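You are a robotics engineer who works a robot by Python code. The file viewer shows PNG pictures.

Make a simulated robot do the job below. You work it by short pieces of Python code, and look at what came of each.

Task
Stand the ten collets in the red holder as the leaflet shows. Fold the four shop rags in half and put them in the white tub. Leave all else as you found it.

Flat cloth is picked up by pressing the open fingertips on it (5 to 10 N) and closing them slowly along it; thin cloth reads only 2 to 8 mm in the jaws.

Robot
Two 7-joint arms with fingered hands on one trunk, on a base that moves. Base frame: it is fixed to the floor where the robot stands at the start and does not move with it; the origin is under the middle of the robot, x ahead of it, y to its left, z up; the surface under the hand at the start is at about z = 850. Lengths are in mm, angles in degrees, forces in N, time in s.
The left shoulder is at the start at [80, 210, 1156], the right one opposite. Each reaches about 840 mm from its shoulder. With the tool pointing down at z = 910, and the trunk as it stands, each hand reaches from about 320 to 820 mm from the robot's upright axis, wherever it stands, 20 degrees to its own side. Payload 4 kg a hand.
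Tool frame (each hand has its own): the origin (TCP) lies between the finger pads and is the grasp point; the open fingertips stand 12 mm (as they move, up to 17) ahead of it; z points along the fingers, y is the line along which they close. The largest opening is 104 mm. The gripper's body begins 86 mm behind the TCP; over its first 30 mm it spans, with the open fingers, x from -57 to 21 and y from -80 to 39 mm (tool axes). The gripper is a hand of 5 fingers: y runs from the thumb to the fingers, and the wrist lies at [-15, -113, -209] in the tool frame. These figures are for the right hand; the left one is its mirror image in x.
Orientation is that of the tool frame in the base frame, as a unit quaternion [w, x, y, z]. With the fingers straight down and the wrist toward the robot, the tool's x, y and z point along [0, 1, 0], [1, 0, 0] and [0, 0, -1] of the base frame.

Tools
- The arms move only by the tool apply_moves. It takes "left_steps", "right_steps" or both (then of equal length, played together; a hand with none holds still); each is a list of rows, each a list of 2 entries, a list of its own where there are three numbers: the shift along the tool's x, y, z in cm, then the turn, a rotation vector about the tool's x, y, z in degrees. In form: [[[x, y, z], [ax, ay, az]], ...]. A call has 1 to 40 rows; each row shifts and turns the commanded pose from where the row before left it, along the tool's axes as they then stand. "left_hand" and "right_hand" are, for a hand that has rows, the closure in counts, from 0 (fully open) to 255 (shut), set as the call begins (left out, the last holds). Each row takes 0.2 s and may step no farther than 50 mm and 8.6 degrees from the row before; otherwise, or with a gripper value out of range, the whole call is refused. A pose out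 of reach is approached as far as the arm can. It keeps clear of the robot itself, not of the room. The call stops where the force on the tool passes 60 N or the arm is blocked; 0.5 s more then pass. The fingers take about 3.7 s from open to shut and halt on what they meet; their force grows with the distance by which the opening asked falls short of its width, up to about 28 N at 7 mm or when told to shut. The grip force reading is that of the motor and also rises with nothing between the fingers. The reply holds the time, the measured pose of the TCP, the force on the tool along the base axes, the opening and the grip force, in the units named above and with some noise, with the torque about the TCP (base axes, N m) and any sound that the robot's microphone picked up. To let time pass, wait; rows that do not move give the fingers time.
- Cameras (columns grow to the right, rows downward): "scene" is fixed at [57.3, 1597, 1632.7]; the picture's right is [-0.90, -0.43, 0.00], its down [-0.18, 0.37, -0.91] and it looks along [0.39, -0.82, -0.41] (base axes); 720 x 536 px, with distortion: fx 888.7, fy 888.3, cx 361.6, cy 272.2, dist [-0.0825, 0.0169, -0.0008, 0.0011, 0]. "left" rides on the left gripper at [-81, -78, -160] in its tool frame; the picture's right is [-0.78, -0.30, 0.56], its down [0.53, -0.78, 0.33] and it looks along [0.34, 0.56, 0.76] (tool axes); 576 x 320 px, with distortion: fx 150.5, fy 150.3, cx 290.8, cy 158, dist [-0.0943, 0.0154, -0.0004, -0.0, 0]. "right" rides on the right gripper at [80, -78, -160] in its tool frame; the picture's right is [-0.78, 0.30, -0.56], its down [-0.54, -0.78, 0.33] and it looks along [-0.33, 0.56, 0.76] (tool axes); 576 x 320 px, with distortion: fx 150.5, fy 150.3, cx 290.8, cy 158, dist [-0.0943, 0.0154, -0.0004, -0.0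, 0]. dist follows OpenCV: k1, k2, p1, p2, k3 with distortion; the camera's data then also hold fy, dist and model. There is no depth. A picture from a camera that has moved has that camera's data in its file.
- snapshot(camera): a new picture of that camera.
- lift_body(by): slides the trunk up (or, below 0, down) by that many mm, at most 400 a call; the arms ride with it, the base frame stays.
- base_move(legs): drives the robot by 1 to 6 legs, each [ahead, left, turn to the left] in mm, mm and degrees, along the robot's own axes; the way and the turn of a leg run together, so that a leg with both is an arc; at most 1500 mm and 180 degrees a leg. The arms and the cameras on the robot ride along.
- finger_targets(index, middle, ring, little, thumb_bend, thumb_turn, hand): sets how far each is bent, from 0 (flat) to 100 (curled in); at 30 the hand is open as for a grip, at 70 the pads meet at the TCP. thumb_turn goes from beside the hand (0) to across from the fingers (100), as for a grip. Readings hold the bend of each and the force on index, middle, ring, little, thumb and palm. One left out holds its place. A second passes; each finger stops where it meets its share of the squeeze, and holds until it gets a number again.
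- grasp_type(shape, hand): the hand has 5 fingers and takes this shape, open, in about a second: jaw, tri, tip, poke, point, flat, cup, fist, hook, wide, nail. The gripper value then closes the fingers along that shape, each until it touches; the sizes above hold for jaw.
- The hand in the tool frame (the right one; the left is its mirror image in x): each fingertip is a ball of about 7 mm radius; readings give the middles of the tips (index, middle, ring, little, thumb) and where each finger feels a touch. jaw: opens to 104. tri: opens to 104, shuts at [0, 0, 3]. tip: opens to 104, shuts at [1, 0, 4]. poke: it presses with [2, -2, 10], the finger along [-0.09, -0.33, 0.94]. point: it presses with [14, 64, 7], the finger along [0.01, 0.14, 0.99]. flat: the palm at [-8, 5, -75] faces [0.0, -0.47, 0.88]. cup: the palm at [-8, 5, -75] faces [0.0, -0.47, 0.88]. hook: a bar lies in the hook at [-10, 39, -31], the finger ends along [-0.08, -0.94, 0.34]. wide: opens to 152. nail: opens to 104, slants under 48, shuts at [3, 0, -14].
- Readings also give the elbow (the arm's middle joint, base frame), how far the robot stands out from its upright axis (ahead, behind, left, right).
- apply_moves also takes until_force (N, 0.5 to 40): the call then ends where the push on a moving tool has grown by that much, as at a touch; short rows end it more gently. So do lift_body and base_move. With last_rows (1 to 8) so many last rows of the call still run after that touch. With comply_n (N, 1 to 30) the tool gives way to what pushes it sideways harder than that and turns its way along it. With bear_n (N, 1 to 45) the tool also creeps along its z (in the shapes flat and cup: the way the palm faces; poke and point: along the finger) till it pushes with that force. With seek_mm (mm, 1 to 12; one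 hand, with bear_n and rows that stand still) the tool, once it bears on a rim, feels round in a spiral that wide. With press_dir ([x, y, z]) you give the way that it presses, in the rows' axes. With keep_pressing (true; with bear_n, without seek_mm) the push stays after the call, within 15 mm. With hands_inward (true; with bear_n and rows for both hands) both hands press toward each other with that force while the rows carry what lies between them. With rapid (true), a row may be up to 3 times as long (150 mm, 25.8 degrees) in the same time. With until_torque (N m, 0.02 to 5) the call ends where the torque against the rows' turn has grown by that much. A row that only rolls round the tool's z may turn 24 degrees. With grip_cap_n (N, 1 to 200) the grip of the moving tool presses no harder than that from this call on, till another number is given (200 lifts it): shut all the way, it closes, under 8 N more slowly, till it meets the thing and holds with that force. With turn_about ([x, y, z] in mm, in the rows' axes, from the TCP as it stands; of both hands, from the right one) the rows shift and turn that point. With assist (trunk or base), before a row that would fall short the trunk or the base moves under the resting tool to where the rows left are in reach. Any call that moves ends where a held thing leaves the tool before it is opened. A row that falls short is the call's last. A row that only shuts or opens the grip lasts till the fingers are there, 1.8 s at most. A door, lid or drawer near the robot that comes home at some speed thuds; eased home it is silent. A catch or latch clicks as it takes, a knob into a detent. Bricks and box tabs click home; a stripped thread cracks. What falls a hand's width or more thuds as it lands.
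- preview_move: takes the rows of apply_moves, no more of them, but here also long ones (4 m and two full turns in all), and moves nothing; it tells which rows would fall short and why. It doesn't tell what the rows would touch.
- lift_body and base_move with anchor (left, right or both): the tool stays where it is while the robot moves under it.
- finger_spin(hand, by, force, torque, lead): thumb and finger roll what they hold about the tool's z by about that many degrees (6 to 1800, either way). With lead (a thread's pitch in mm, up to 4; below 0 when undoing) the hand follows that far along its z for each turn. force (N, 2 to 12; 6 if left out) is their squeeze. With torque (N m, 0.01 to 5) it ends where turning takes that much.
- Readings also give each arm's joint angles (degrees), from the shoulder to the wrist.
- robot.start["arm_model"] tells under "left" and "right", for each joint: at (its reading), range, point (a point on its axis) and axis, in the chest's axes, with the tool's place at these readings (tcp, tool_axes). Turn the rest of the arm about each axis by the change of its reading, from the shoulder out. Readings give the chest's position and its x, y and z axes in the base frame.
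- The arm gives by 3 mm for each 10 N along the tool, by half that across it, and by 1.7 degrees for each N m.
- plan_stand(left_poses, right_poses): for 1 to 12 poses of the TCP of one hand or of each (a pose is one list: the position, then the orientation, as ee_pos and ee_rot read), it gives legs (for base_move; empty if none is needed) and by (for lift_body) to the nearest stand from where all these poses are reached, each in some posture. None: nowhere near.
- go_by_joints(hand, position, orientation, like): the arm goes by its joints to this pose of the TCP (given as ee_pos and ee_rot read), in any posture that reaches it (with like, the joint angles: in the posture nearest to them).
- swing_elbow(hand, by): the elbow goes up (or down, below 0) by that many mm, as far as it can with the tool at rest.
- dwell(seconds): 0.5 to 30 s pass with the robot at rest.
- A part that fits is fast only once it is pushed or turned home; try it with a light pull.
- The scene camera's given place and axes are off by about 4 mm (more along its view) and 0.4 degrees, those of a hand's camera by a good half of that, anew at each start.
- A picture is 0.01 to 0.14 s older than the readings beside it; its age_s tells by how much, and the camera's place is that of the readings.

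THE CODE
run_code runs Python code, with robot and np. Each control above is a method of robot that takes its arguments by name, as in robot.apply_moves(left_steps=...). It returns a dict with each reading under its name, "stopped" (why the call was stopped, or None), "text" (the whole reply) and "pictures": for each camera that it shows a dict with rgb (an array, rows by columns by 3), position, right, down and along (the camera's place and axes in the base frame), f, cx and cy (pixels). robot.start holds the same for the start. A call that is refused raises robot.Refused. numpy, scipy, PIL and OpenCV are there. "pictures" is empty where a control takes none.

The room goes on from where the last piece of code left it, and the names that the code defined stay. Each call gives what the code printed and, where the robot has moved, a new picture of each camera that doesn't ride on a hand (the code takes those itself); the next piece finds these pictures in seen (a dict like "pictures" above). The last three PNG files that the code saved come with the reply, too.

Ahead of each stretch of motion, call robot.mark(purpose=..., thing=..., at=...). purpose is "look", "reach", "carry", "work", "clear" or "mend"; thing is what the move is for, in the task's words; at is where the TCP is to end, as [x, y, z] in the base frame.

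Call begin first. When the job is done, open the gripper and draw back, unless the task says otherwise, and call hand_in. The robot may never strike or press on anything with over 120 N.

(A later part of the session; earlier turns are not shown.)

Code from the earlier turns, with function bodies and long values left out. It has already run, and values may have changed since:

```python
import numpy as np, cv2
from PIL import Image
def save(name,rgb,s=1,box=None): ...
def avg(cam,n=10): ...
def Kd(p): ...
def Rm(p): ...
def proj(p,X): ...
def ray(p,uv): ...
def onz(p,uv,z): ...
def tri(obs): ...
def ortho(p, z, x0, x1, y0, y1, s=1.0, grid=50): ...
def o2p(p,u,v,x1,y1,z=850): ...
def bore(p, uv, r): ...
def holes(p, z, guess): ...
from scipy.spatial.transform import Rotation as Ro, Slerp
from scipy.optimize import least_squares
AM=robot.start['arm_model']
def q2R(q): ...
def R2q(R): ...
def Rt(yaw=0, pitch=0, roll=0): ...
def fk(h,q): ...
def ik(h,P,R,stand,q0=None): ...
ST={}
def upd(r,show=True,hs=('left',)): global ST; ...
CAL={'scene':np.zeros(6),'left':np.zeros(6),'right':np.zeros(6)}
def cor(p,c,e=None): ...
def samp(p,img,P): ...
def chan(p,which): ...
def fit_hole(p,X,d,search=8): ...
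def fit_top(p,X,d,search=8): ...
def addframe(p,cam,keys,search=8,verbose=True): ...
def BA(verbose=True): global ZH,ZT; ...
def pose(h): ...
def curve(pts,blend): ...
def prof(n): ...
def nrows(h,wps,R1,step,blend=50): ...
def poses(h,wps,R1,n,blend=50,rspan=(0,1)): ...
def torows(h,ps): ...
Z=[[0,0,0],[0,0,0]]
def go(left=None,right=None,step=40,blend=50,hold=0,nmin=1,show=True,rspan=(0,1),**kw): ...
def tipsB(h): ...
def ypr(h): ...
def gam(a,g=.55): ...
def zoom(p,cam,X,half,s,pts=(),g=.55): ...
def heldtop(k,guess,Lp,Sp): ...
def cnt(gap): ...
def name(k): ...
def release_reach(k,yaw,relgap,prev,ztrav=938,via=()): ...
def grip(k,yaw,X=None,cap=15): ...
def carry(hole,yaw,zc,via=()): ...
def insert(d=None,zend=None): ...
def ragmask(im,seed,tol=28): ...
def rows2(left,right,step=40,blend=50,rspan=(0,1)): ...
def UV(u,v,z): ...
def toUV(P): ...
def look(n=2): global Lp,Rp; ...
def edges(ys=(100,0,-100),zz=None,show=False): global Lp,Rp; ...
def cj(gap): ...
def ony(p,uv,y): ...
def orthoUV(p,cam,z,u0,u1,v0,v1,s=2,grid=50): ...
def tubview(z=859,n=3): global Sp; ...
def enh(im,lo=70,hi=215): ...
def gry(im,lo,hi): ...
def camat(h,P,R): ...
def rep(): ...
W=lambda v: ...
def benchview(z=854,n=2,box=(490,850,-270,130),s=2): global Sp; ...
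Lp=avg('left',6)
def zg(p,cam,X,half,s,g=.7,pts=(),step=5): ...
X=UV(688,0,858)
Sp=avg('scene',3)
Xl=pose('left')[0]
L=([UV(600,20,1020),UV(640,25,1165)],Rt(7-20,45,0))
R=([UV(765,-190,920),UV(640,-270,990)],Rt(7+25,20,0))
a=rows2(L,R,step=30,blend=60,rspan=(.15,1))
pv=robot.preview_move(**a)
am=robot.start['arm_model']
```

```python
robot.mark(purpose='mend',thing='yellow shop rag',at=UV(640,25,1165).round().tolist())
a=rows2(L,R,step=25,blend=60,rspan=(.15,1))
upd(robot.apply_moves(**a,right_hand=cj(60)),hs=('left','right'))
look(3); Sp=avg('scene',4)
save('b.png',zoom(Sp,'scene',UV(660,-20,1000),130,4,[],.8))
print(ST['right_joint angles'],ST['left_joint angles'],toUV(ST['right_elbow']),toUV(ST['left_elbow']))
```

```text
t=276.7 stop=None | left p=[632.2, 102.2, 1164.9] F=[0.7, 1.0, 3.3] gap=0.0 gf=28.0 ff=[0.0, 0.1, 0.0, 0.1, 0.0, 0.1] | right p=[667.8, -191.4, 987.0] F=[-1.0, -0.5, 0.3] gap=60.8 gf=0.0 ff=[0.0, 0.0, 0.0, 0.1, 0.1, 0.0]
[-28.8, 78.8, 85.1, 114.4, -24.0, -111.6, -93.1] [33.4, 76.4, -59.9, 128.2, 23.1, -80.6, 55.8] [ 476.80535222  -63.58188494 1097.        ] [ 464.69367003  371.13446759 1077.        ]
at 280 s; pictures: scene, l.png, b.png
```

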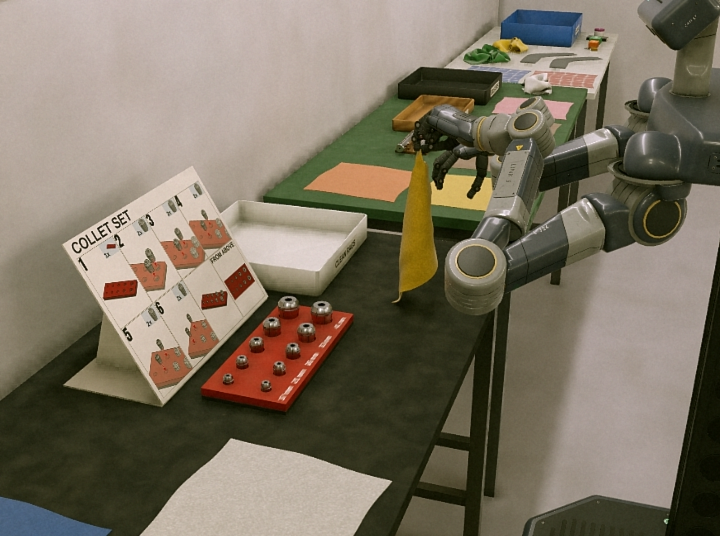

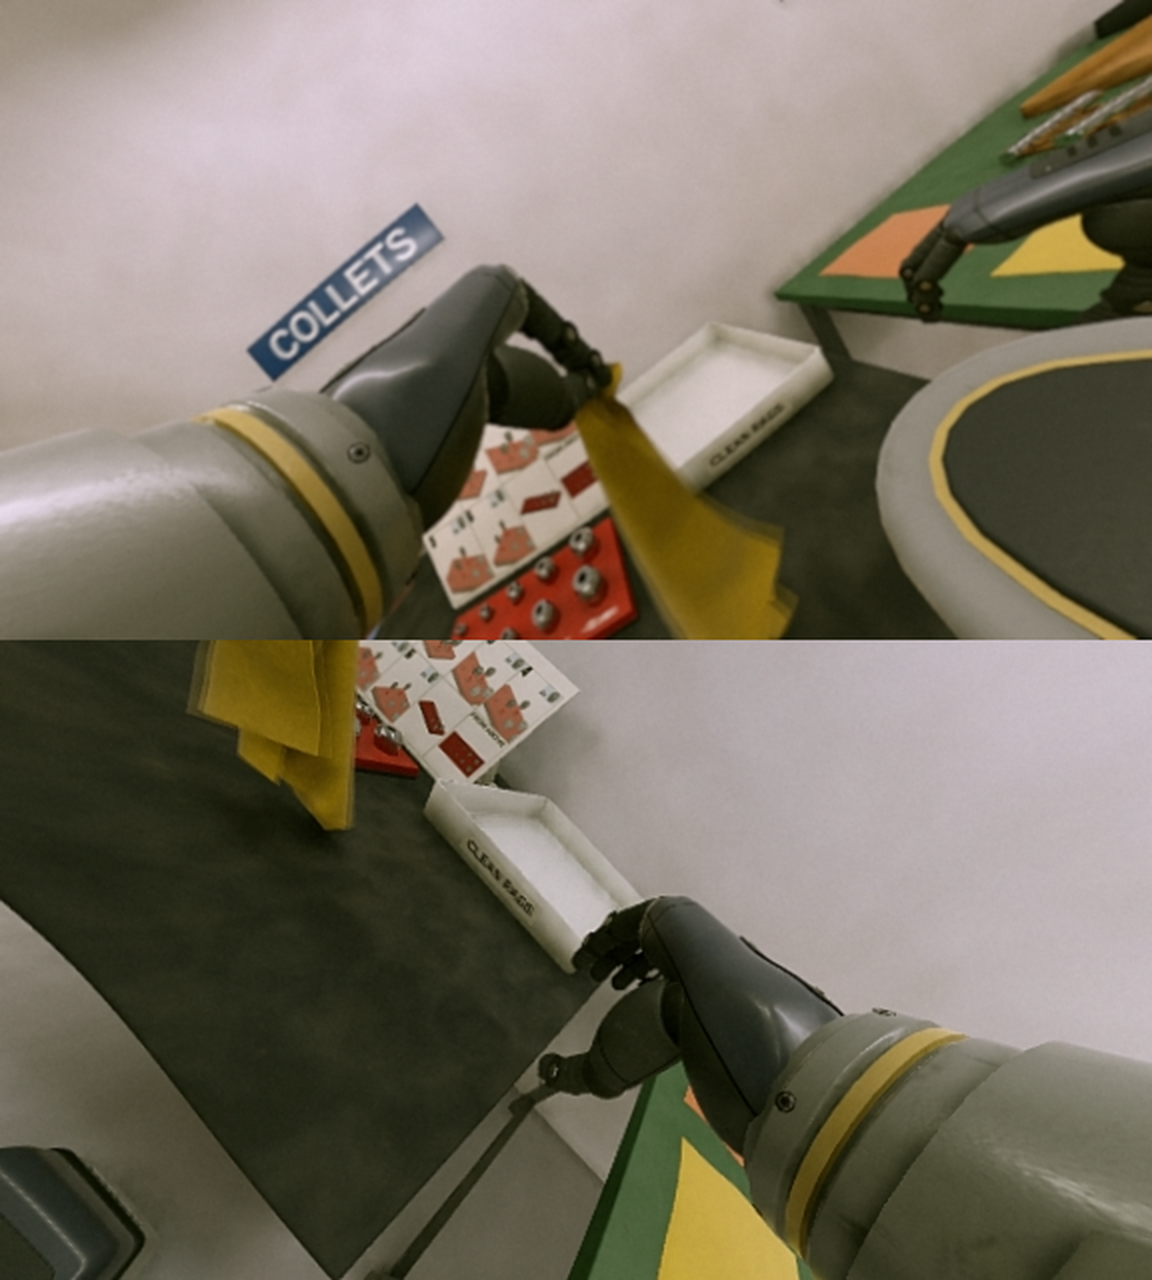

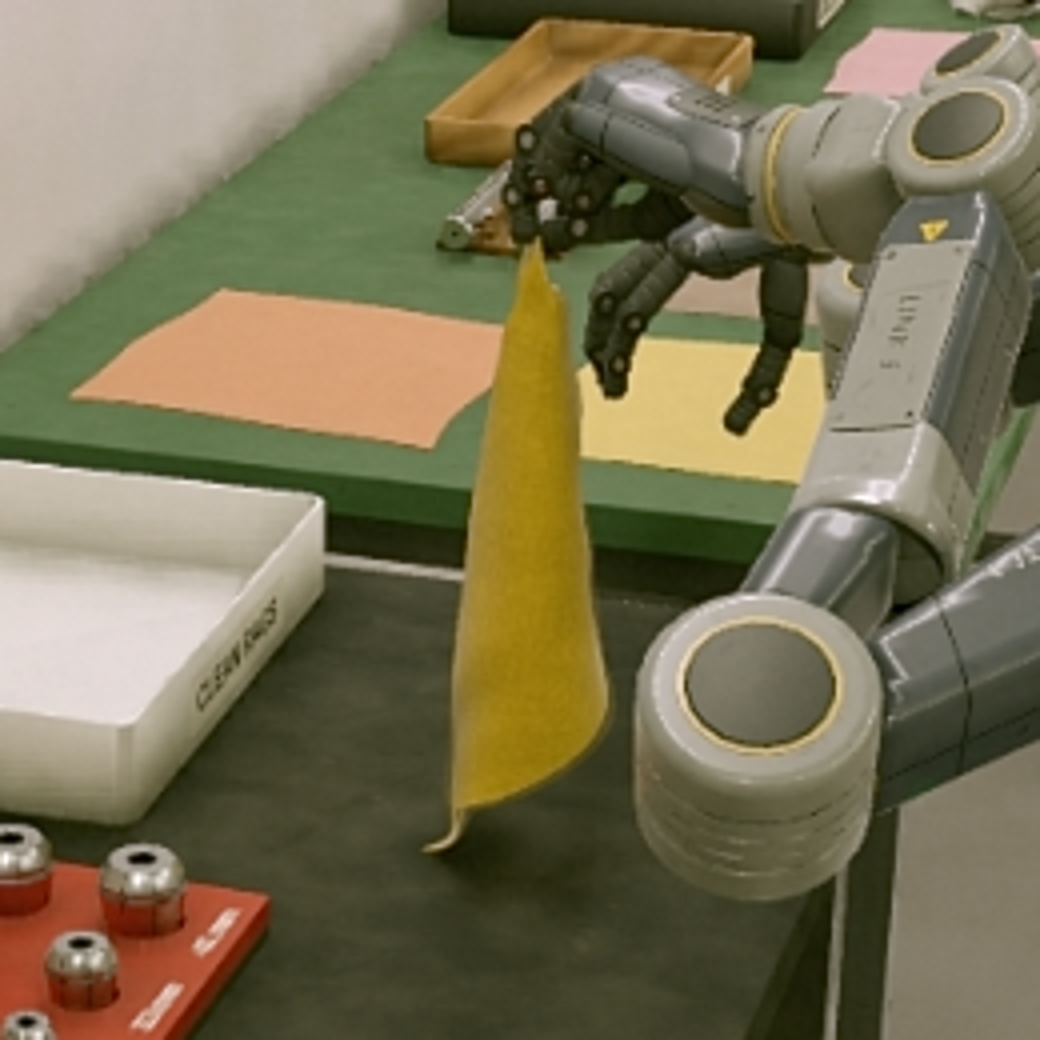

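```python
Lp=avg('left',1); Rp=avg('right',1); Sp=avg('scene',2)
def crop(p,x0,y0,x1,y1,s,g=.6,step=10):
    im=np.array(Image.fromarray(gam(p['rgb'],g)).crop((x0,y0,x1,y1)).resize(((x1-x0)*s,(y1-y0)*s),Image.BICUBIC))
    for x in range(x0,x1):
        if x%step==0:
            u=int((x-x0+.5)*s); cv2.line(im,(u,0),(u,8),(0,255,255),1)
            if x%(2*step)==0: cv2.putText(im,str(x),(u-12,22),0,.45,(0,255,255),1)
    for y in range(y0,y1):
        if y%step==0:
            v=int((y-y0+.5)*s); cv2.line(im,(0,v),(8,v),(0,255,255),1)
            if y%(2*step)==0: cv2.putText(im,str(y),(10,v+4),0,.45,(0,255,255),1)
    return im
save('a.png',np.hstack([crop(Lp,270,170,420,320,6),crop(Rp,60,0,210,150,6)]))
for c,p in(('left',Lp),('right',Rp),('scene',Sp)): print(c,toUV(cor(p,CAL[c])['position']).round())
```

```text
left [ 457.    8. 1224.]
right [ 491. -255. 1110.]
scene [ 249. 1583. 1639.]
at 280 s; pictures: a.png
```

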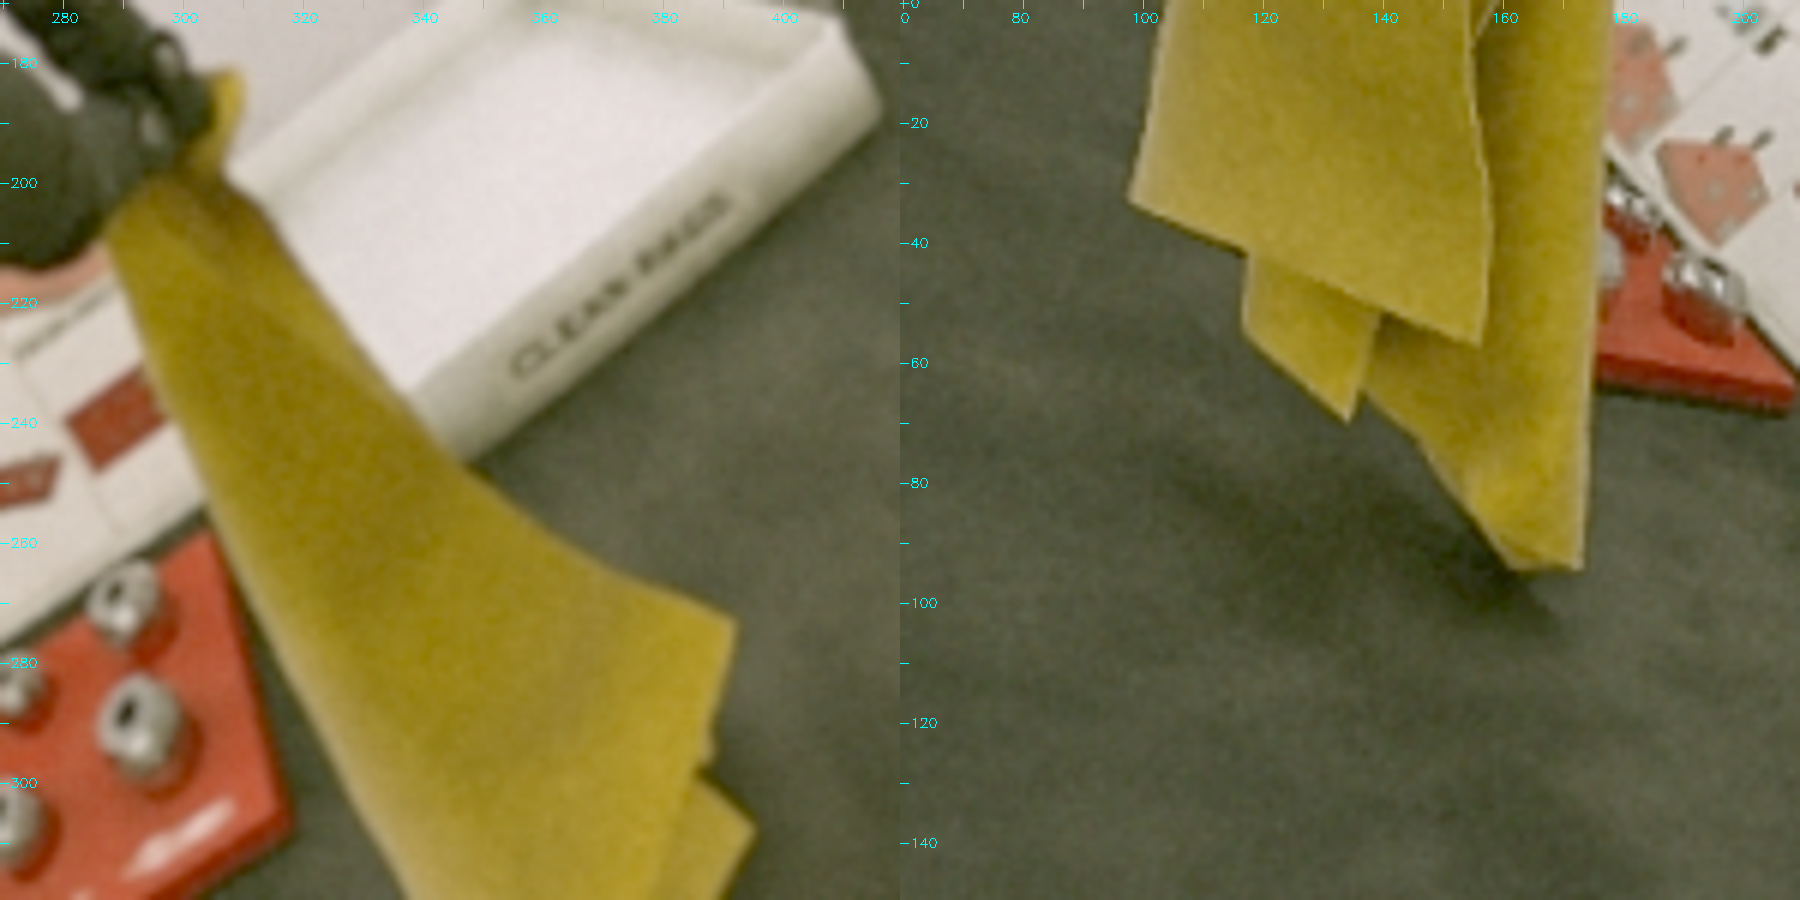

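```python
cl,cr,cs=cor(Lp,CAL['left']),cor(Rp,CAL['right']),cor(Sp,CAL['scene'])
for nm,l,r in(('A',(392,273.5),(156,57)),('B',(395,308),(134,70)),('A-B',(392,273.5),(134,70)),('B-A',(395,308),(156,57)),('C',(388,295),(163,94))):
    Xx,e=tri([(cl,np.array(l)),(cr,np.array(r))]); print(nm,toUV(Xx).round(),e,np.linalg.norm(Xx-pose('left')[0]).round())
def epi(pa,uv,pb,uvs):
    # closest match of ray from a with polyline in b
    best=None
    uvs=np.array(uvs,float)
    for i in range(len(uvs)-1):
        for t in np.linspace(0,1,60):
            w=uvs[i]*(1-t)+uvs[i+1]*t; Xx,e=tri([(pa,np.array(uv,float)),(pb,w)]); d=np.linalg.norm(e)
            if best is None or d<best[0]: best=(d,toUV(Xx).round(),w.round())
    return best
edge=[(392,273.5),(380,268),(370,263.5),(358,256),(347,248),(338,235),(325,220),(312,204)]
for w in((158,37),(155,8)): print(w,epi(cr,w,cl,edge))
bot=[(392,273.5),(386,293),(380,310),(376,320)]
for w in((139,51),(118,42),(98,33)): print(w,epi(cr,w,cl,bot))
```

```text
A [625.  -9. 968.] [array([-0., -0.]), array([-0.,  0.])] 200.0
B [613.  19. 925.] [array([0.1, 0.2]), array([ 0.1, -0. ])] 242.0
A-B [614. -10. 953.] [array([ 9.6, 11.6]), array([12.5, -4.6])] 216.0
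B-A [620.  14. 949.] [array([ -7.7, -15. ]), array([-13.5,   1.3])] 217.0
C [660.  17. 878.] [array([-0.5, -0.9]), array([-0.8,  0.2])] 288.0
(158, 37) (np.float64(0.0), array([630.,   2., 992.]), array([377., 267.]))
(155, 8) (np.float64(0.0), array([ 626.,   11., 1022.]), array([364., 260.]))
(139, 51) (np.float64(0.0), array([615.,  15., 959.]), array([386., 293.]))
(118, 42) (np.float64(0.0), array([604.,  44., 949.]), array([377., 316.]))
(98, 33) (np.float64(8.515867542417507), array([593.,  48., 955.]), array([376., 320.]))
at 280 s; pictures: none, as the robot has not moved
```

```python
def stand():
    c=ST['chest position']; return (c[0],c[1],ST['robot x, y, heading'][2],c[2])
def UVd(u,v,z): return UV(u,v,z)
def Rax(zt,yt):
    z=UV(*zt); z/=np.linalg.norm(z); y=UV(*yt); y-=z*(y@z); y/=np.linalg.norm(y); return np.stack([np.cross(y,z),y,z],1)
qR=ST['right_joint angles']; qout=[30,75,-70,100,90,-70,-30]
def ikr(h,P,R,q0):
    q,e,el=ik(h,P,R,stand(),q0); return q.round().tolist(),round(e,1),toUV(el).round().tolist()
for nm,Rr in(('aligned',Rax((-.36,.87,-.32),(.91,.26,-.31))),('r70',Rt(7,0,70)),('r60y15',Rt(22,0,60)),('r60p10',Rt(7,10,60)),('r55y20',Rt(27,0,55))):
    P=UV(622,0,985)
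    print(nm,ikr('right',P,Rr,qR))
    for q0 in([30,75,-60,120,20,-80,50],[30,75,-60,120,-20,-80,-50],[0,30,0,110,0,-60,0]): print('    ',ikr('right',P,Rr,q0))
```

```text
aligned ([-46.0, 93.0, 111.0, 96.0, -39.0, -107.0, -31.0], np.float64(0.0), [422.0, 6.0, 1181.0])
     ([32.0, 37.0, -45.0, 96.0, 76.0, -74.0, 50.0], np.float64(0.0), [363.0, -324.0, 909.0])
     ([48.0, 81.0, -99.0, 96.0, -52.0, 30.0, -142.0], np.float64(0.0), [410.0, -456.0, 1111.0])
     ([-9.0, 30.0, 11.0, 96.0, 55.0, -96.0, 40.0], np.float64(0.0), [357.0, -198.0, 887.0])
r70 ([-52.0, 100.0, 125.0, 112.0, -21.0, -96.0, -53.0], np.float64(0.0), [400.0, 16.0, 1219.0])
     ([45.0, 20.0, -58.0, 112.0, 55.0, -55.0, 47.0], np.float64(0.0), [281.0, -300.0, 872.0])
     ([32.0, 110.0, -138.0, 112.0, -58.0, -37.0, -119.0], np.float64(0.0), [452.0, -383.0, 1275.0])
     ([-6.0, 12.0, 2.0, 112.0, 50.0, -67.0, 36.0], np.float64(0.0), [270.0, -217.0, 859.0])
r60y15 ([-51.0, 94.0, 111.0, 103.0, -31.0, -103.0, -49.0], np.float64(0.0), [403.0, 21.0, 1184.0])
     ([36.0, 35.0, -51.0, 103.0, 69.0, -66.0, 37.0], np.float64(0.0), [346.0, -331.0, 903.0])
     ([24.0, 29.0, -33.0, 103.0, 63.0, -74.0, 33.0], np.float64(0.0), [341.0, -284.0, 885.0])
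     ([-7.0, 25.0, 6.0, 103.0, 53.0, -86.0, 25.0], np.float64(0.0), [336.0, -207.0, 877.0])
r60p10 ([-58.0, 100.0, 122.0, 115.0, -16.0, -91.0, -62.0], np.float64(0.0), [373.0, 34.0, 1218.0])
     ([48.0, 24.0, -67.0, 115.0, 45.0, -51.0, 46.0], np.float64(0.0), [289.0, -320.0, 879.0])
     ([30.0, 15.0, -42.0, 115.0, 44.0, -59.0, 37.0], np.float64(0.0), [276.0, -265.0, 863.0])
     ([-7.0, 12.0, -1.0, 115.0, 42.0, -65.0, 29.0], np.float64(0.0), [268.0, -217.0, 859.0])
r55y20 ([-52.0, 92.0, 105.0, 100.0, -34.0, -105.0, -49.0], np.float64(0.0), [401.0, 23.0, 1172.0])
     ([33.0, 39.0, -50.0, 100.0, 71.0, -70.0, 33.0], np.float64(0.0), [369.0, -335.0, 917.0])
     ([21.0, 33.0, -31.0, 100.0, 64.0, -79.0, 29.0], np.float64(0.0), [363.0, -285.0, 896.0])
     ([-8.0, 30.0, 6.0, 100.0, 52.0, -92.0, 21.0], np.float64(0.0), [358.0, -203.0, 887.0])
at 280 s; pictures: none, as the robot has not moved
```

```python
RA=Rax((-.25,.87,-.42),(.93,.22,-.2))
PA=UV(622,0,985); Ppre=PA-RA[:,2]*70
qg,e,el=ik('right',Ppre,RA,stand(),[32,37,-45,96,76,-74,50]); print(qg.round(),e,toUV(el).round())
x,y,th,z=stand(); C=Ro.from_euler('z',th,degrees=True).as_matrix()
for t in np.linspace(0,1,9):
    q=np.array(qR)*(1-t)+qg*t; p,r,pts=fk('right',q)
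    print(round(t,2),toUV(C@p+[x,y,z]).round(),'elb',toUV(C@pts[3]+[x,y,z]).round(),'wr',toUV(C@pts[5]+[x,y,z]).round())
rows=torows('right',poses('right',[Ppre],RA,nrows('right',[Ppre],RA,35)))
print(robot.preview_move(right_steps=rows)['text'][:500])
```

```text
[ 38.  40. -42.  99.  76. -78.  45.] 0.0002065920973316698 [ 362. -347.  919.]
0.0 [ 638. -273.  989.] elb [ 477.  -65. 1098.] wr [ 483. -362. 1147.]
0.12 [ 674. -331. 1066.] elb [ 491. -107. 1068.] wr [ 480. -379. 1196.]
0.25 [ 697. -346. 1139.] elb [ 495. -152. 1040.] wr [ 482. -378. 1237.]
0.38 [ 713. -322. 1186.] elb [ 490. -196. 1014.] wr [ 491. -365. 1262.]
0.5 [ 724. -273. 1196.] elb [ 477. -238.  990.] wr [ 509. -345. 1269.]
0.62 [ 725. -213. 1170.] elb [ 455. -276.  968.] wr [ 532. -323. 1255.]
0.75 [ 711. -154. 1120.] elb [ 428. -307.  949.] wr [ 555. -303. 1222.]
0.88 [ 680. -103. 1063.] elb [ 396. -331.  933.] wr [ 573. -287. 1172.]
1.0 [ 640.  -61. 1014.] elb [ 362. -347.  919.] wr [ 581. -271. 1110.]
every row is in reach
right fingertips at the last pose, as now bent (base frame): [[674.0, 35.0, 1012.0], [674.0, 27.0, 997.0], [676.0, 17.0, 984.0], [682.0, 0.0, 975.0], [604.0, 8.0, 1021.0]]
at 280 s; pictures: scene
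```

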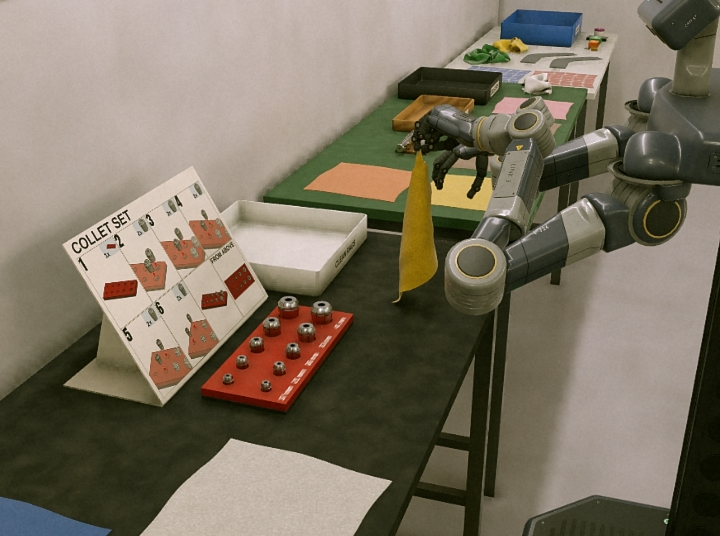

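```python
robot.mark(purpose='mend',thing='yellow shop rag',at=PA.round().tolist())
Ppre=PA-RA[:,2]*50
go(right=([Ppre],RA),step=30,hold=2,right_hand=cj(36))
print(ST['right_joint angles'],toUV(ST['right_elbow']),ypr('right'))
Lp=avg('left',1); Rp=avg('right',1); Sp=avg('scene',2)
save('a.png',np.hstack([crop(Lp,270,170,420,320,6),crop(Rp,180,80,330,230,6)]))
```

```text
t=283.4 stop=None | right p=[634.1, 33.6, 1006.1] F=[-0.8, -3.1, 0.6] gap=36.0 gf=0.1 ff=[0.1, 0.0, 0.0, 0.0, 0.1, 0.1]
[-40.1, 104.0, 114.4, 100.8, -48.3, -102.5, -44.8] [ 438.51316406  -22.60984171 1238.        ] [ 18.2 -10.5  64.7]
at 283 s; pictures: scene, a.png
```

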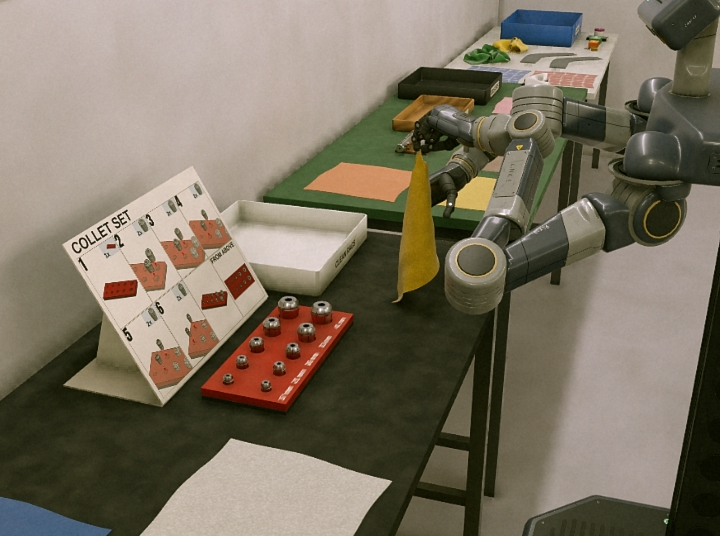

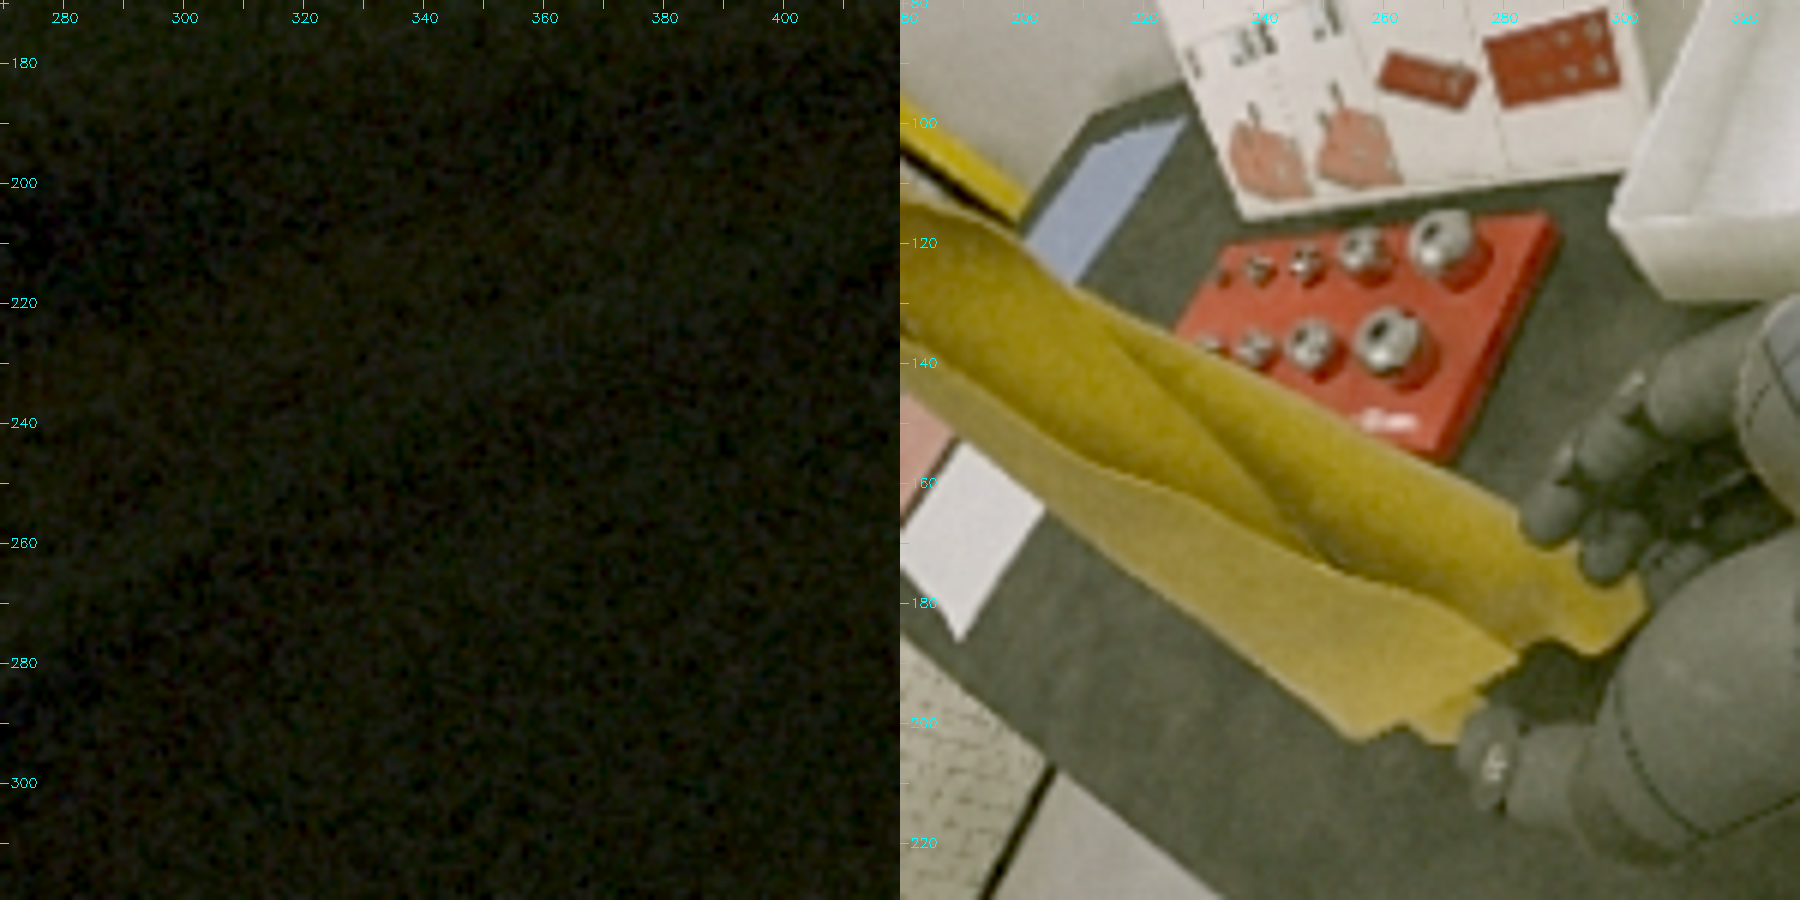

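```python
print(ST['left_force'],ST['left_moment'],toUV(pose('left')[0]).round(1),ypr('left'),ST['right_force'],ST['right_moment'])
look(1)
save('b.png',zoom(Sp,'scene',UV(500,0,1180),110,4,[UV(457,8,1224),np.array(ST['right_elbow'])],.8))
# swivel family at the present tool pose
Pn,Rn=pose('right'); q=np.array(ST['right_joint angles'])
for q3 in range(120,-80,-20):
    q0=q.copy(); q0[2]=q3
    m=AM['right']; lo,hi=np.array(m['range']).T
    Pc=C.T@(Pn-[x,y,z]); Rc=C.T@Rn
    def f(qq):
        p,r,_=fk('right',qq); return np.r_[p-Pc,Ro.from_matrix(r@Rc.T).as_rotvec()*300,(qq[2]-q3)*1.]
    s=least_squares(f,np.clip(q0,lo+1,hi-1),bounds=(lo,hi)); q=s.x
    print(q.round(),np.linalg.norm(s.fun[:6]).round(1),toUV(C@fk('right',q)[2][3]+[x,y,z]).round())
```

```text
[2.0, 1.9, 4.3] [0.09, 0.67, -0.26] [ 640.    24.8 1164.8] [-13.   45.2  -0.2] [-0.8, -3.1, 0.6] [0.18, -0.26, 0.1]
[-38. 109. 120. 100. -53. -98. -48.] 0.0 [ 441.  -39. 1263.]
[ -45.   88.  100.  100.  -30. -113.  -31.] 0.0 [ 427.    2. 1149.]
[ -47.   78.   91.  100.  -17. -115.  -20.] 7.5 [ 415.    4. 1094.]
[ -38.   47.   60.  100.   26. -114.   15.] 0.0 [387. -81. 945.]
[ -25.   37.   40.  100.   41. -107.   26.] 0.0 [ 375. -140.  908.]
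[ -11.   32.   20.  100.   50. -100.   33.] 0.0 [ 368. -190.  893.]
[  5.  31.   0. 100.  58. -94.  38.] 0.0 [ 363. -234.  889.]
[ 20.  32. -20. 100.  64. -87.  42.] 0.0 [ 360. -279.  893.]
[ 35.  37. -40. 100.  72. -78.  45.] 0.0 [ 358. -329.  908.]
[ 47.  47. -60. 100.  82. -65.  48.] 0.0 [ 358. -390.  944.]
at 283 s; pictures: l.png, b.png
```

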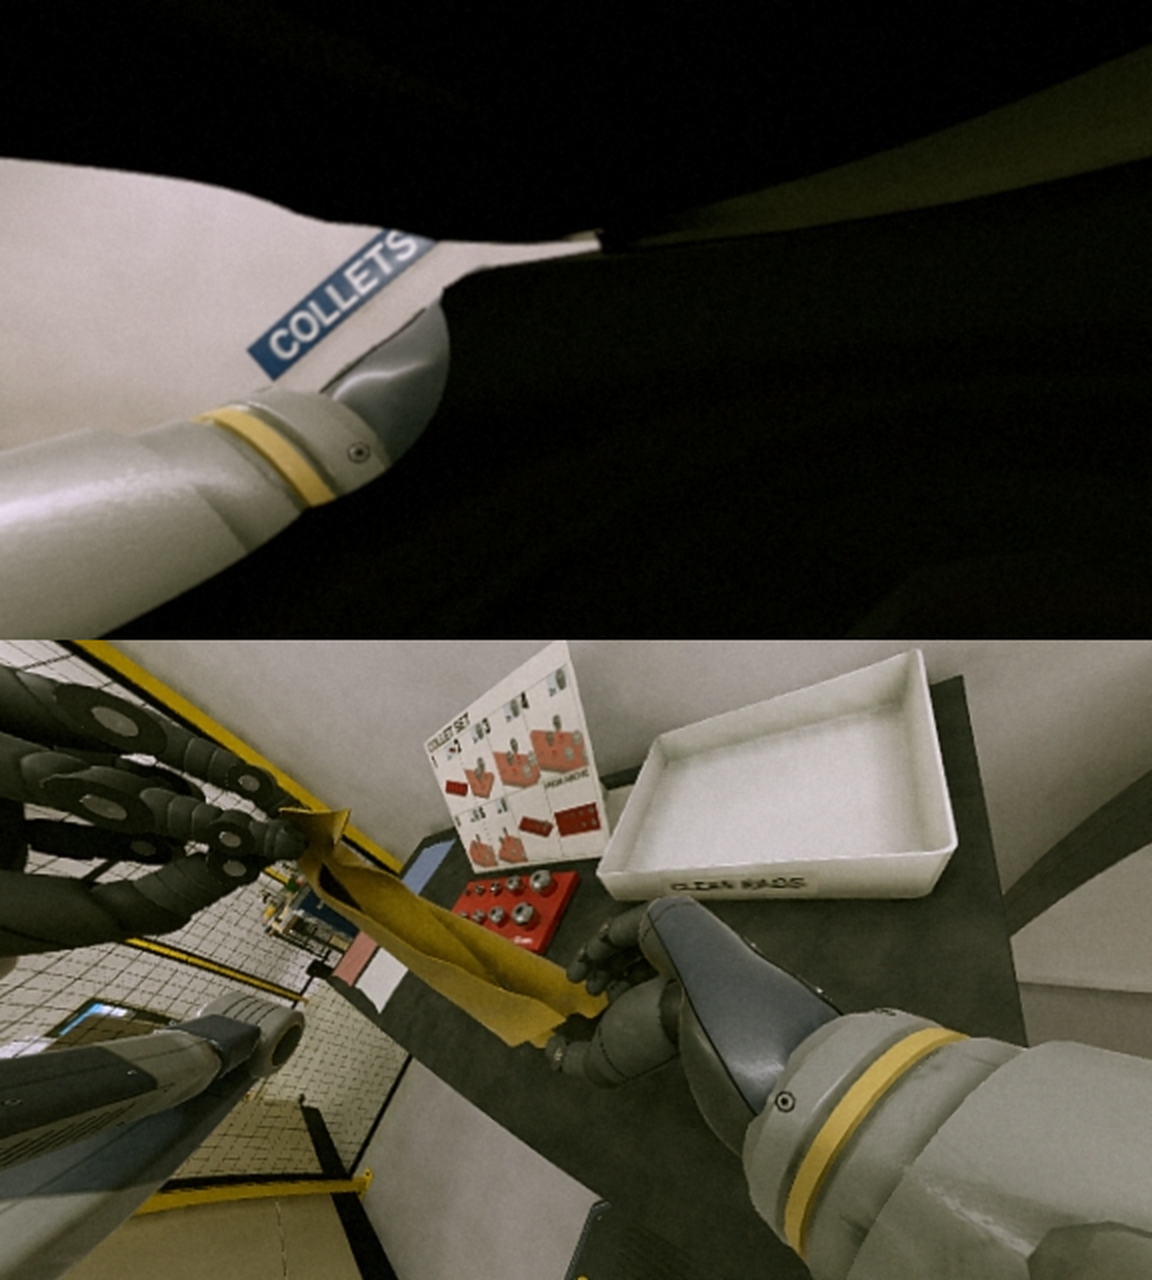

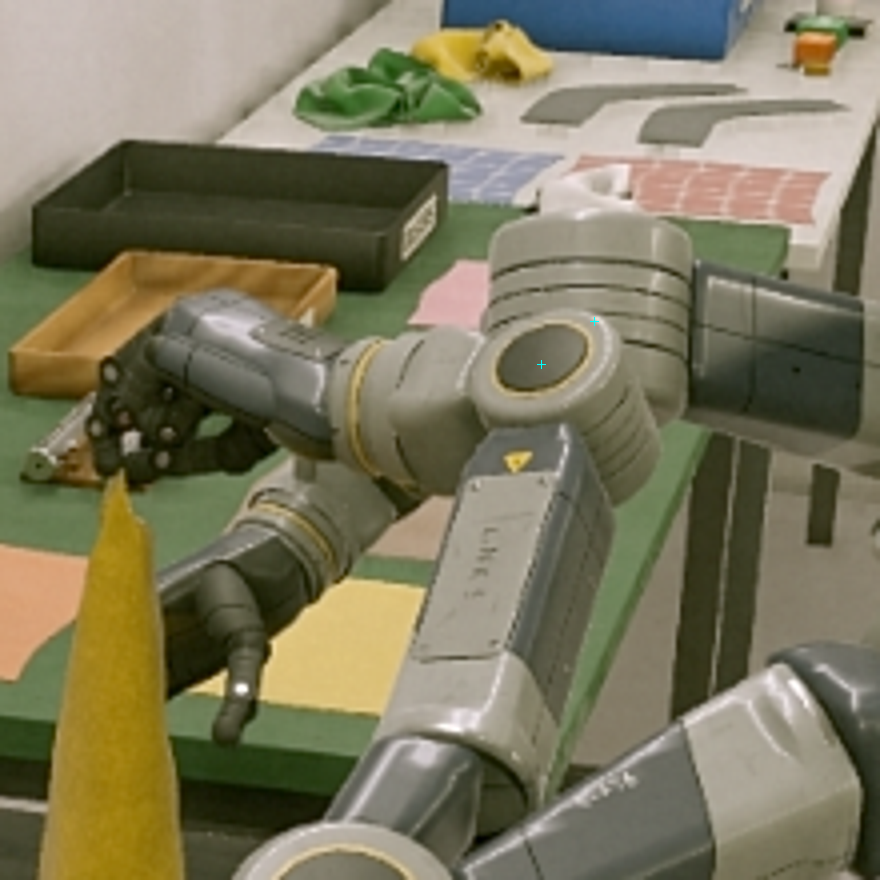

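```python
Rp=avg('right',1); cr2=cor(Rp,CAL['right'])
save('a.png',crop(Rp,220,140,320,220,10,step=5))
def onsph(c,uv,P0,r):
    d=ray(c,np.array(uv,float))[0]; o=np.array(c['position'])-P0; b=o@d; t=-b+np.sqrt(b*b-(o@o-r*r)); return np.array(c['position'])+t*d
Pl=pose('left')[0]
A=onsph(cr2,(282.5,189),Pl,200); print(toUV(A).round(1), proj(cr2,UV(625,-9,968)))
for w,r in(((268,180),175),((250,174),144)): print(toUV(onsph(cr2,w,Pl,r)).round(1))
print(toUV(cr2['position']).round(),[toUV(t).round(0).tolist() for t in tipsB('right')])
```

```text
[631.2  -8.5 967.8] [[281.19267133 192.63413976]]
[634.4   6.7 990.8]
[ 629.8   14.2 1021.6]
[ 603. -162. 1157.] [[657.0, -32.0, 1005.0], [656.0, -41.0, 991.0], [656.0, -50.0, 978.0], [661.0, -69.0, 967.0], [606.0, -46.0, 1010.0]]
at 283 s; pictures: a.png
```

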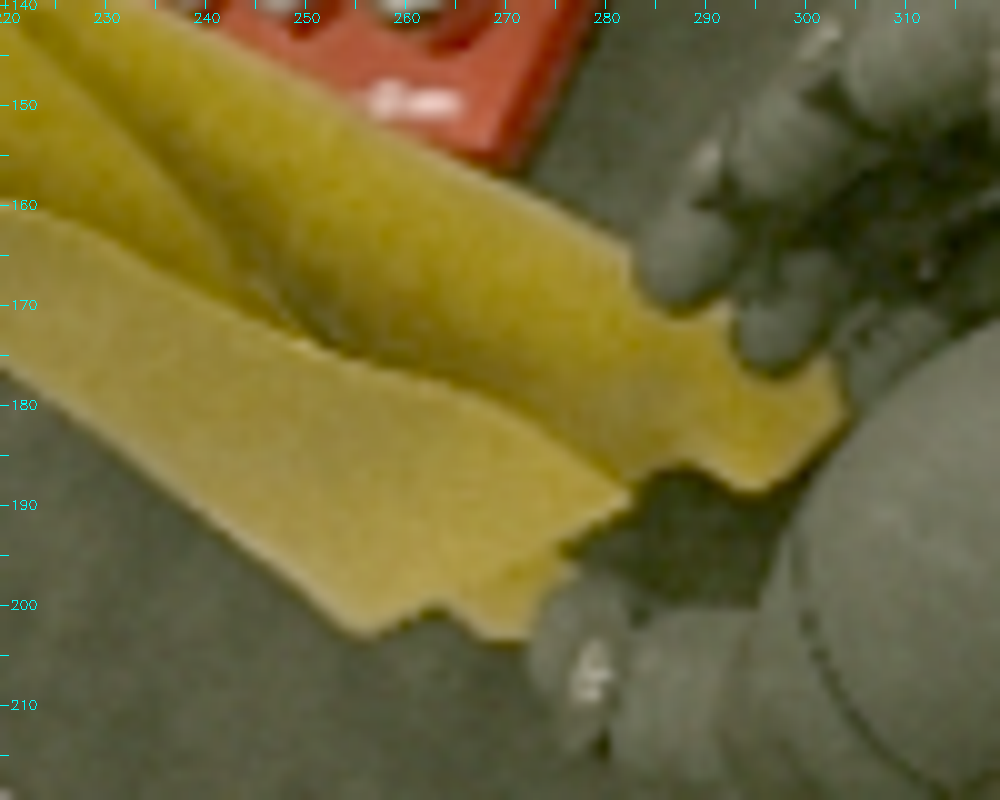

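```python
RA2=Rax((-.12,.87,-.48),(.95,.15,-.1))
PA=UV(630,8,979)
robot.mark(purpose='mend',thing='yellow shop rag',at=PA.round().tolist())
go(right=([PA-RA2[:,2]*25,PA],RA2),step=12,blend=15,hold=2,right_hand=cj(30))
print(ST['right_joint angles'],toUV(ST['right_elbow']),ST['left_force'],toUV(pose('left')[0]).round(1))
Rp=avg('right',1); Sp=avg('scene',2)
save('a.png',crop(Rp,220,140,320,220,10,step=5))
save('b.png',zoom(Sp,'scene',UV(630,0,980),60,8,[],.8))
```

```text
t=285.3 stop=None | right p=[623.9, 84.5, 979.6] F=[0.0, -2.7, 0.4] gap=31.3 gf=0.0 ff=[0.0, 0.1, 0.0, 0.0, 0.1, 0.1]
[-54.3, 98.3, 115.1, 107.0, -31.3, -93.4, -45.8] [ 387.30028453   28.00874154 1209.        ] [2.2, 0.1, 4.6] [ 640.1   24.9 1164.8]
at 285 s; pictures: scene, a.png, b.png
```

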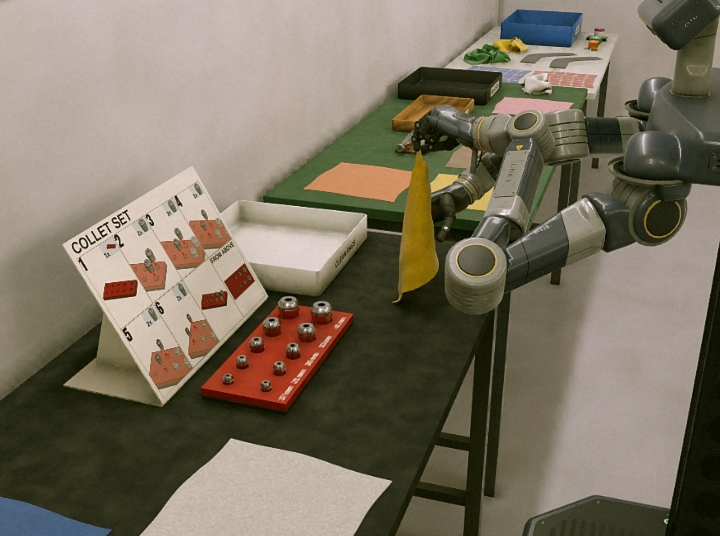

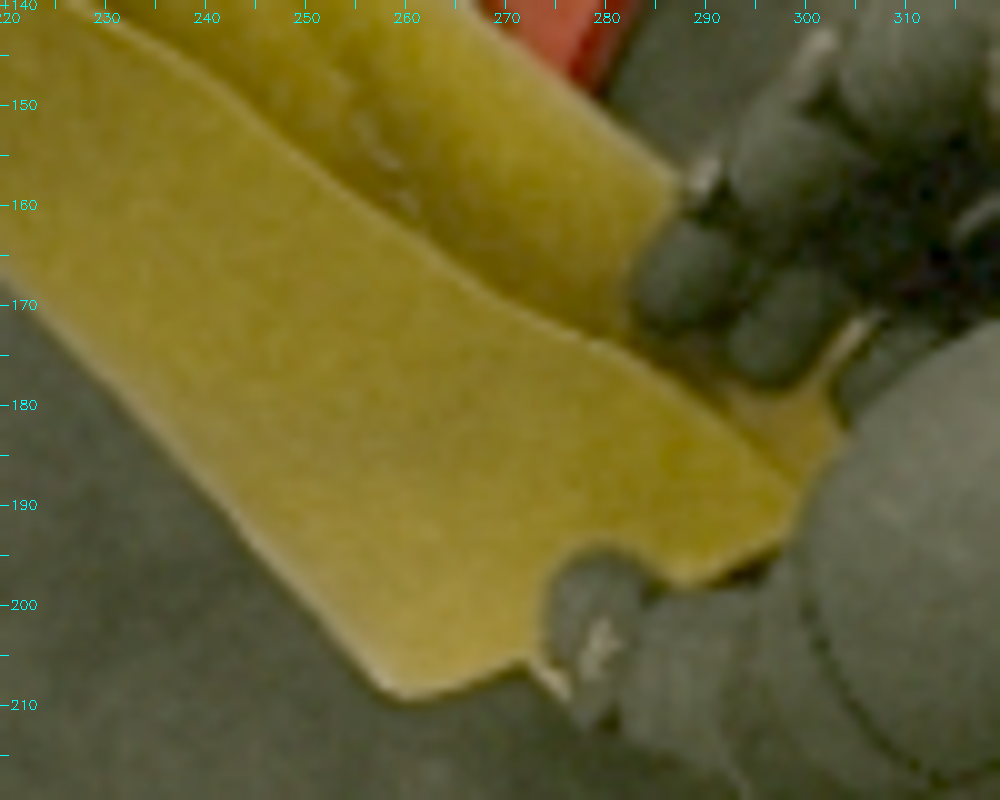

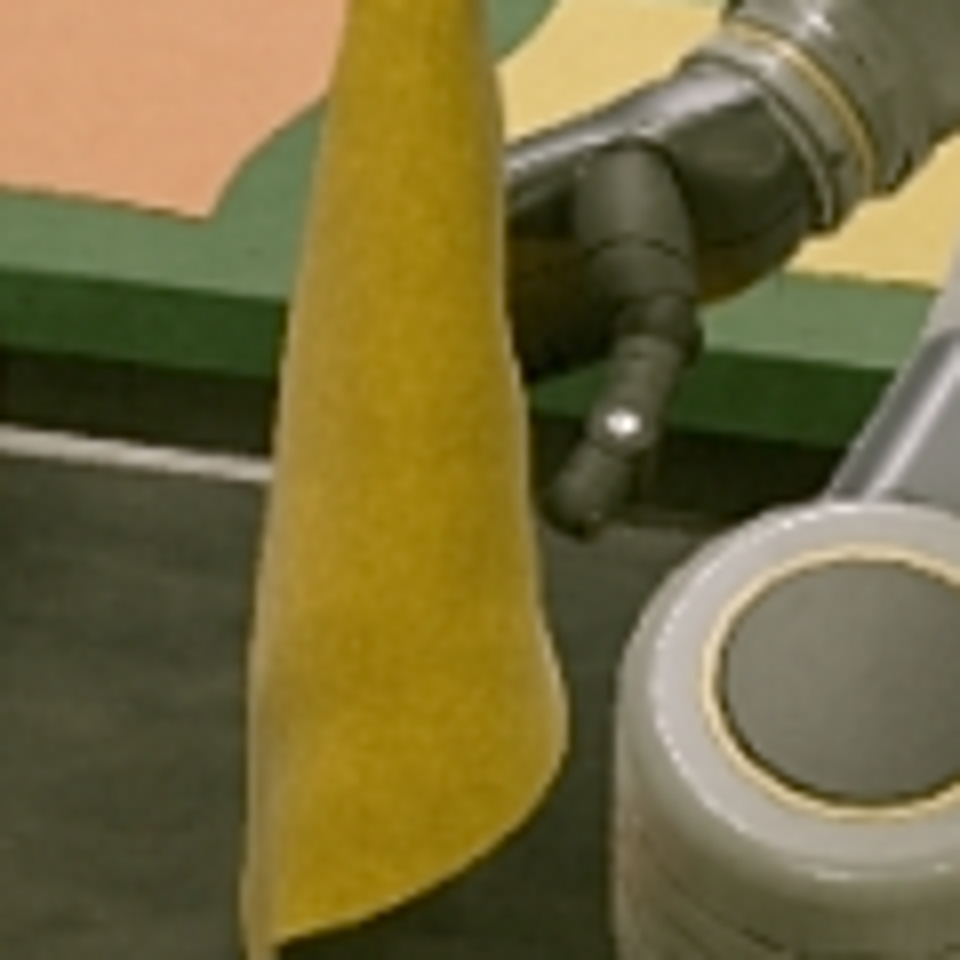

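```python
upd(robot.apply_moves(right_steps=[Z],right_hand=255),hs=('right',))
print(ST['right_fingertips'],ST['right_bend'])
Rp=avg('right',1); Sp=avg('scene',2)
save('a.png',crop(Rp,220,140,320,220,10,step=5))
```

```text
t=287.8 stop=None | right p=[623.9, 84.4, 979.8] F=[0.0, -2.7, 0.5] gap=0.0 gf=28.3 ff=[0.0, 0.0, 0.0, 0.0, 0.0, 0.0]
[[7.1, 3.1, 3.6], [-9.7, -0.1, 4.3], [-26.4, 0.7, -0.1], [-42.8, 2.1, -11.7], [0.0, -5.8, 3.1]] [70.0, 71.0, 72.0, 72.0, 70.0, 100.0]
at 289 s; pictures: scene, a.png
```

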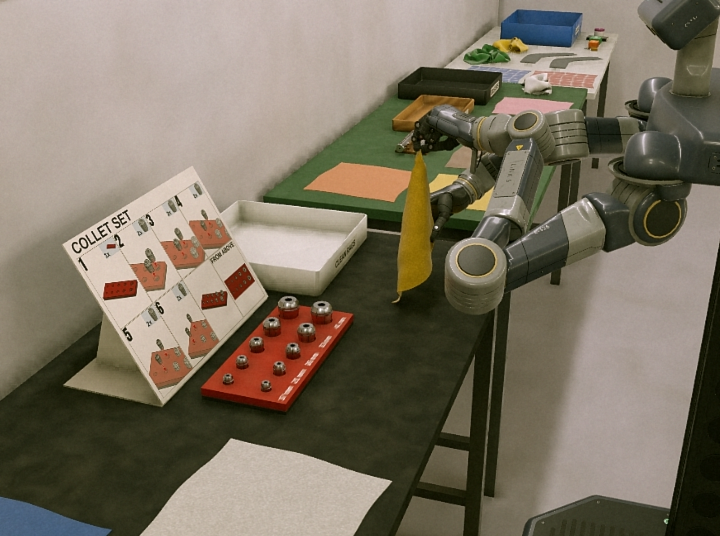

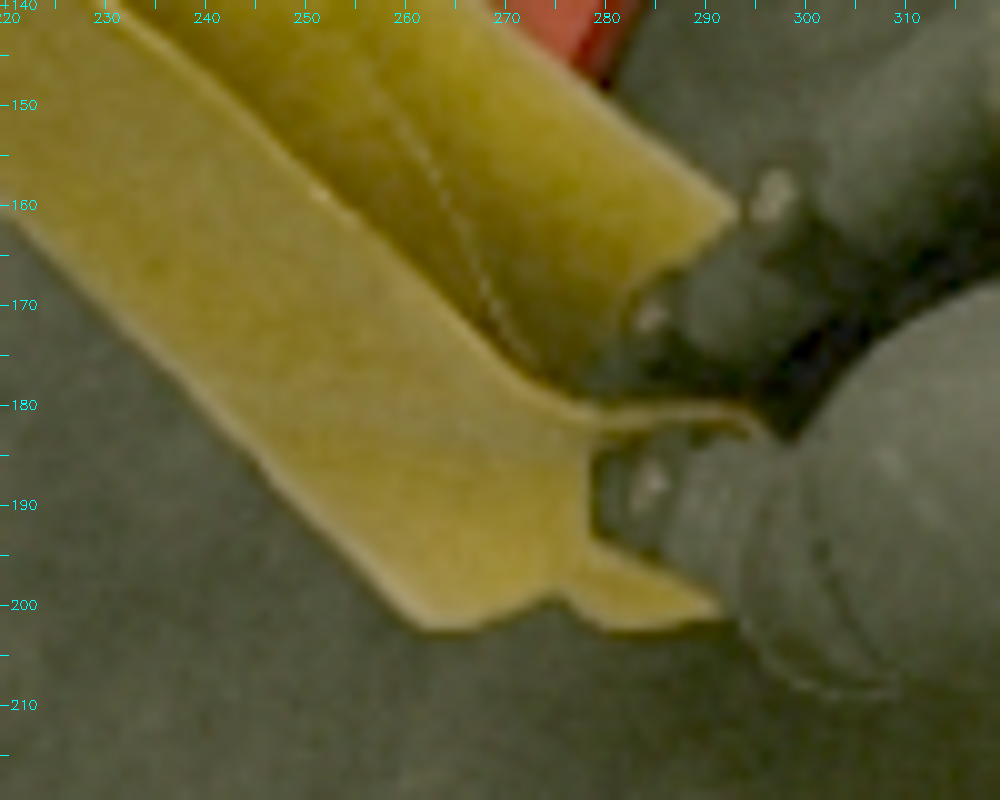

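```python
Pl=toUV(pose('left')[0]); Pr=toUV(pose('right')[0])
Lw=[UV(650,40,1165)]
Rw=[UV(636+ (650-636)*t, Pl[1]+15*t-186*np.sin(np.radians(5+85*t)), 1165-186*np.cos(np.radians(5+85*t))) for t in(.2,.4,.6,.8,1)]
a=rows2((Lw,Rt(7-15,40,0)),(Rw,Rt(7+15,40,0)),step=25,blend=40)
pv=robot.preview_move(**a); print(len(a['left_steps']),pv['text'][:700])
print(ikr('right',Rw[-1],Rt(22,40,0),ST['right_joint angles']))
```

```text
13 every row is in reach
left fingertips at the last pose, as now bent (base frame): [[637.0, 112.0, 1161.0], [650.0, 126.0, 1166.0], [598.0, 149.0, 1213.0], [597.0, 161.0, 1216.0], [640.0, 120.0, 1164.0]]
right fingertips at the last pose, as now bent (base frame): [[664.0, -56.0, 1165.0], [668.0, -73.0, 1163.0], [672.0, -90.0, 1166.0], [672.0, -107.0, 1176.0], [659.0, -66.0, 1160.0]]
([-64.0, 93.0, 65.0, 127.0, -33.0, -87.0, -70.0], np.float64(0.0), [347.0, 54.0, 1164.0])
at 289 s; pictures: scene
```

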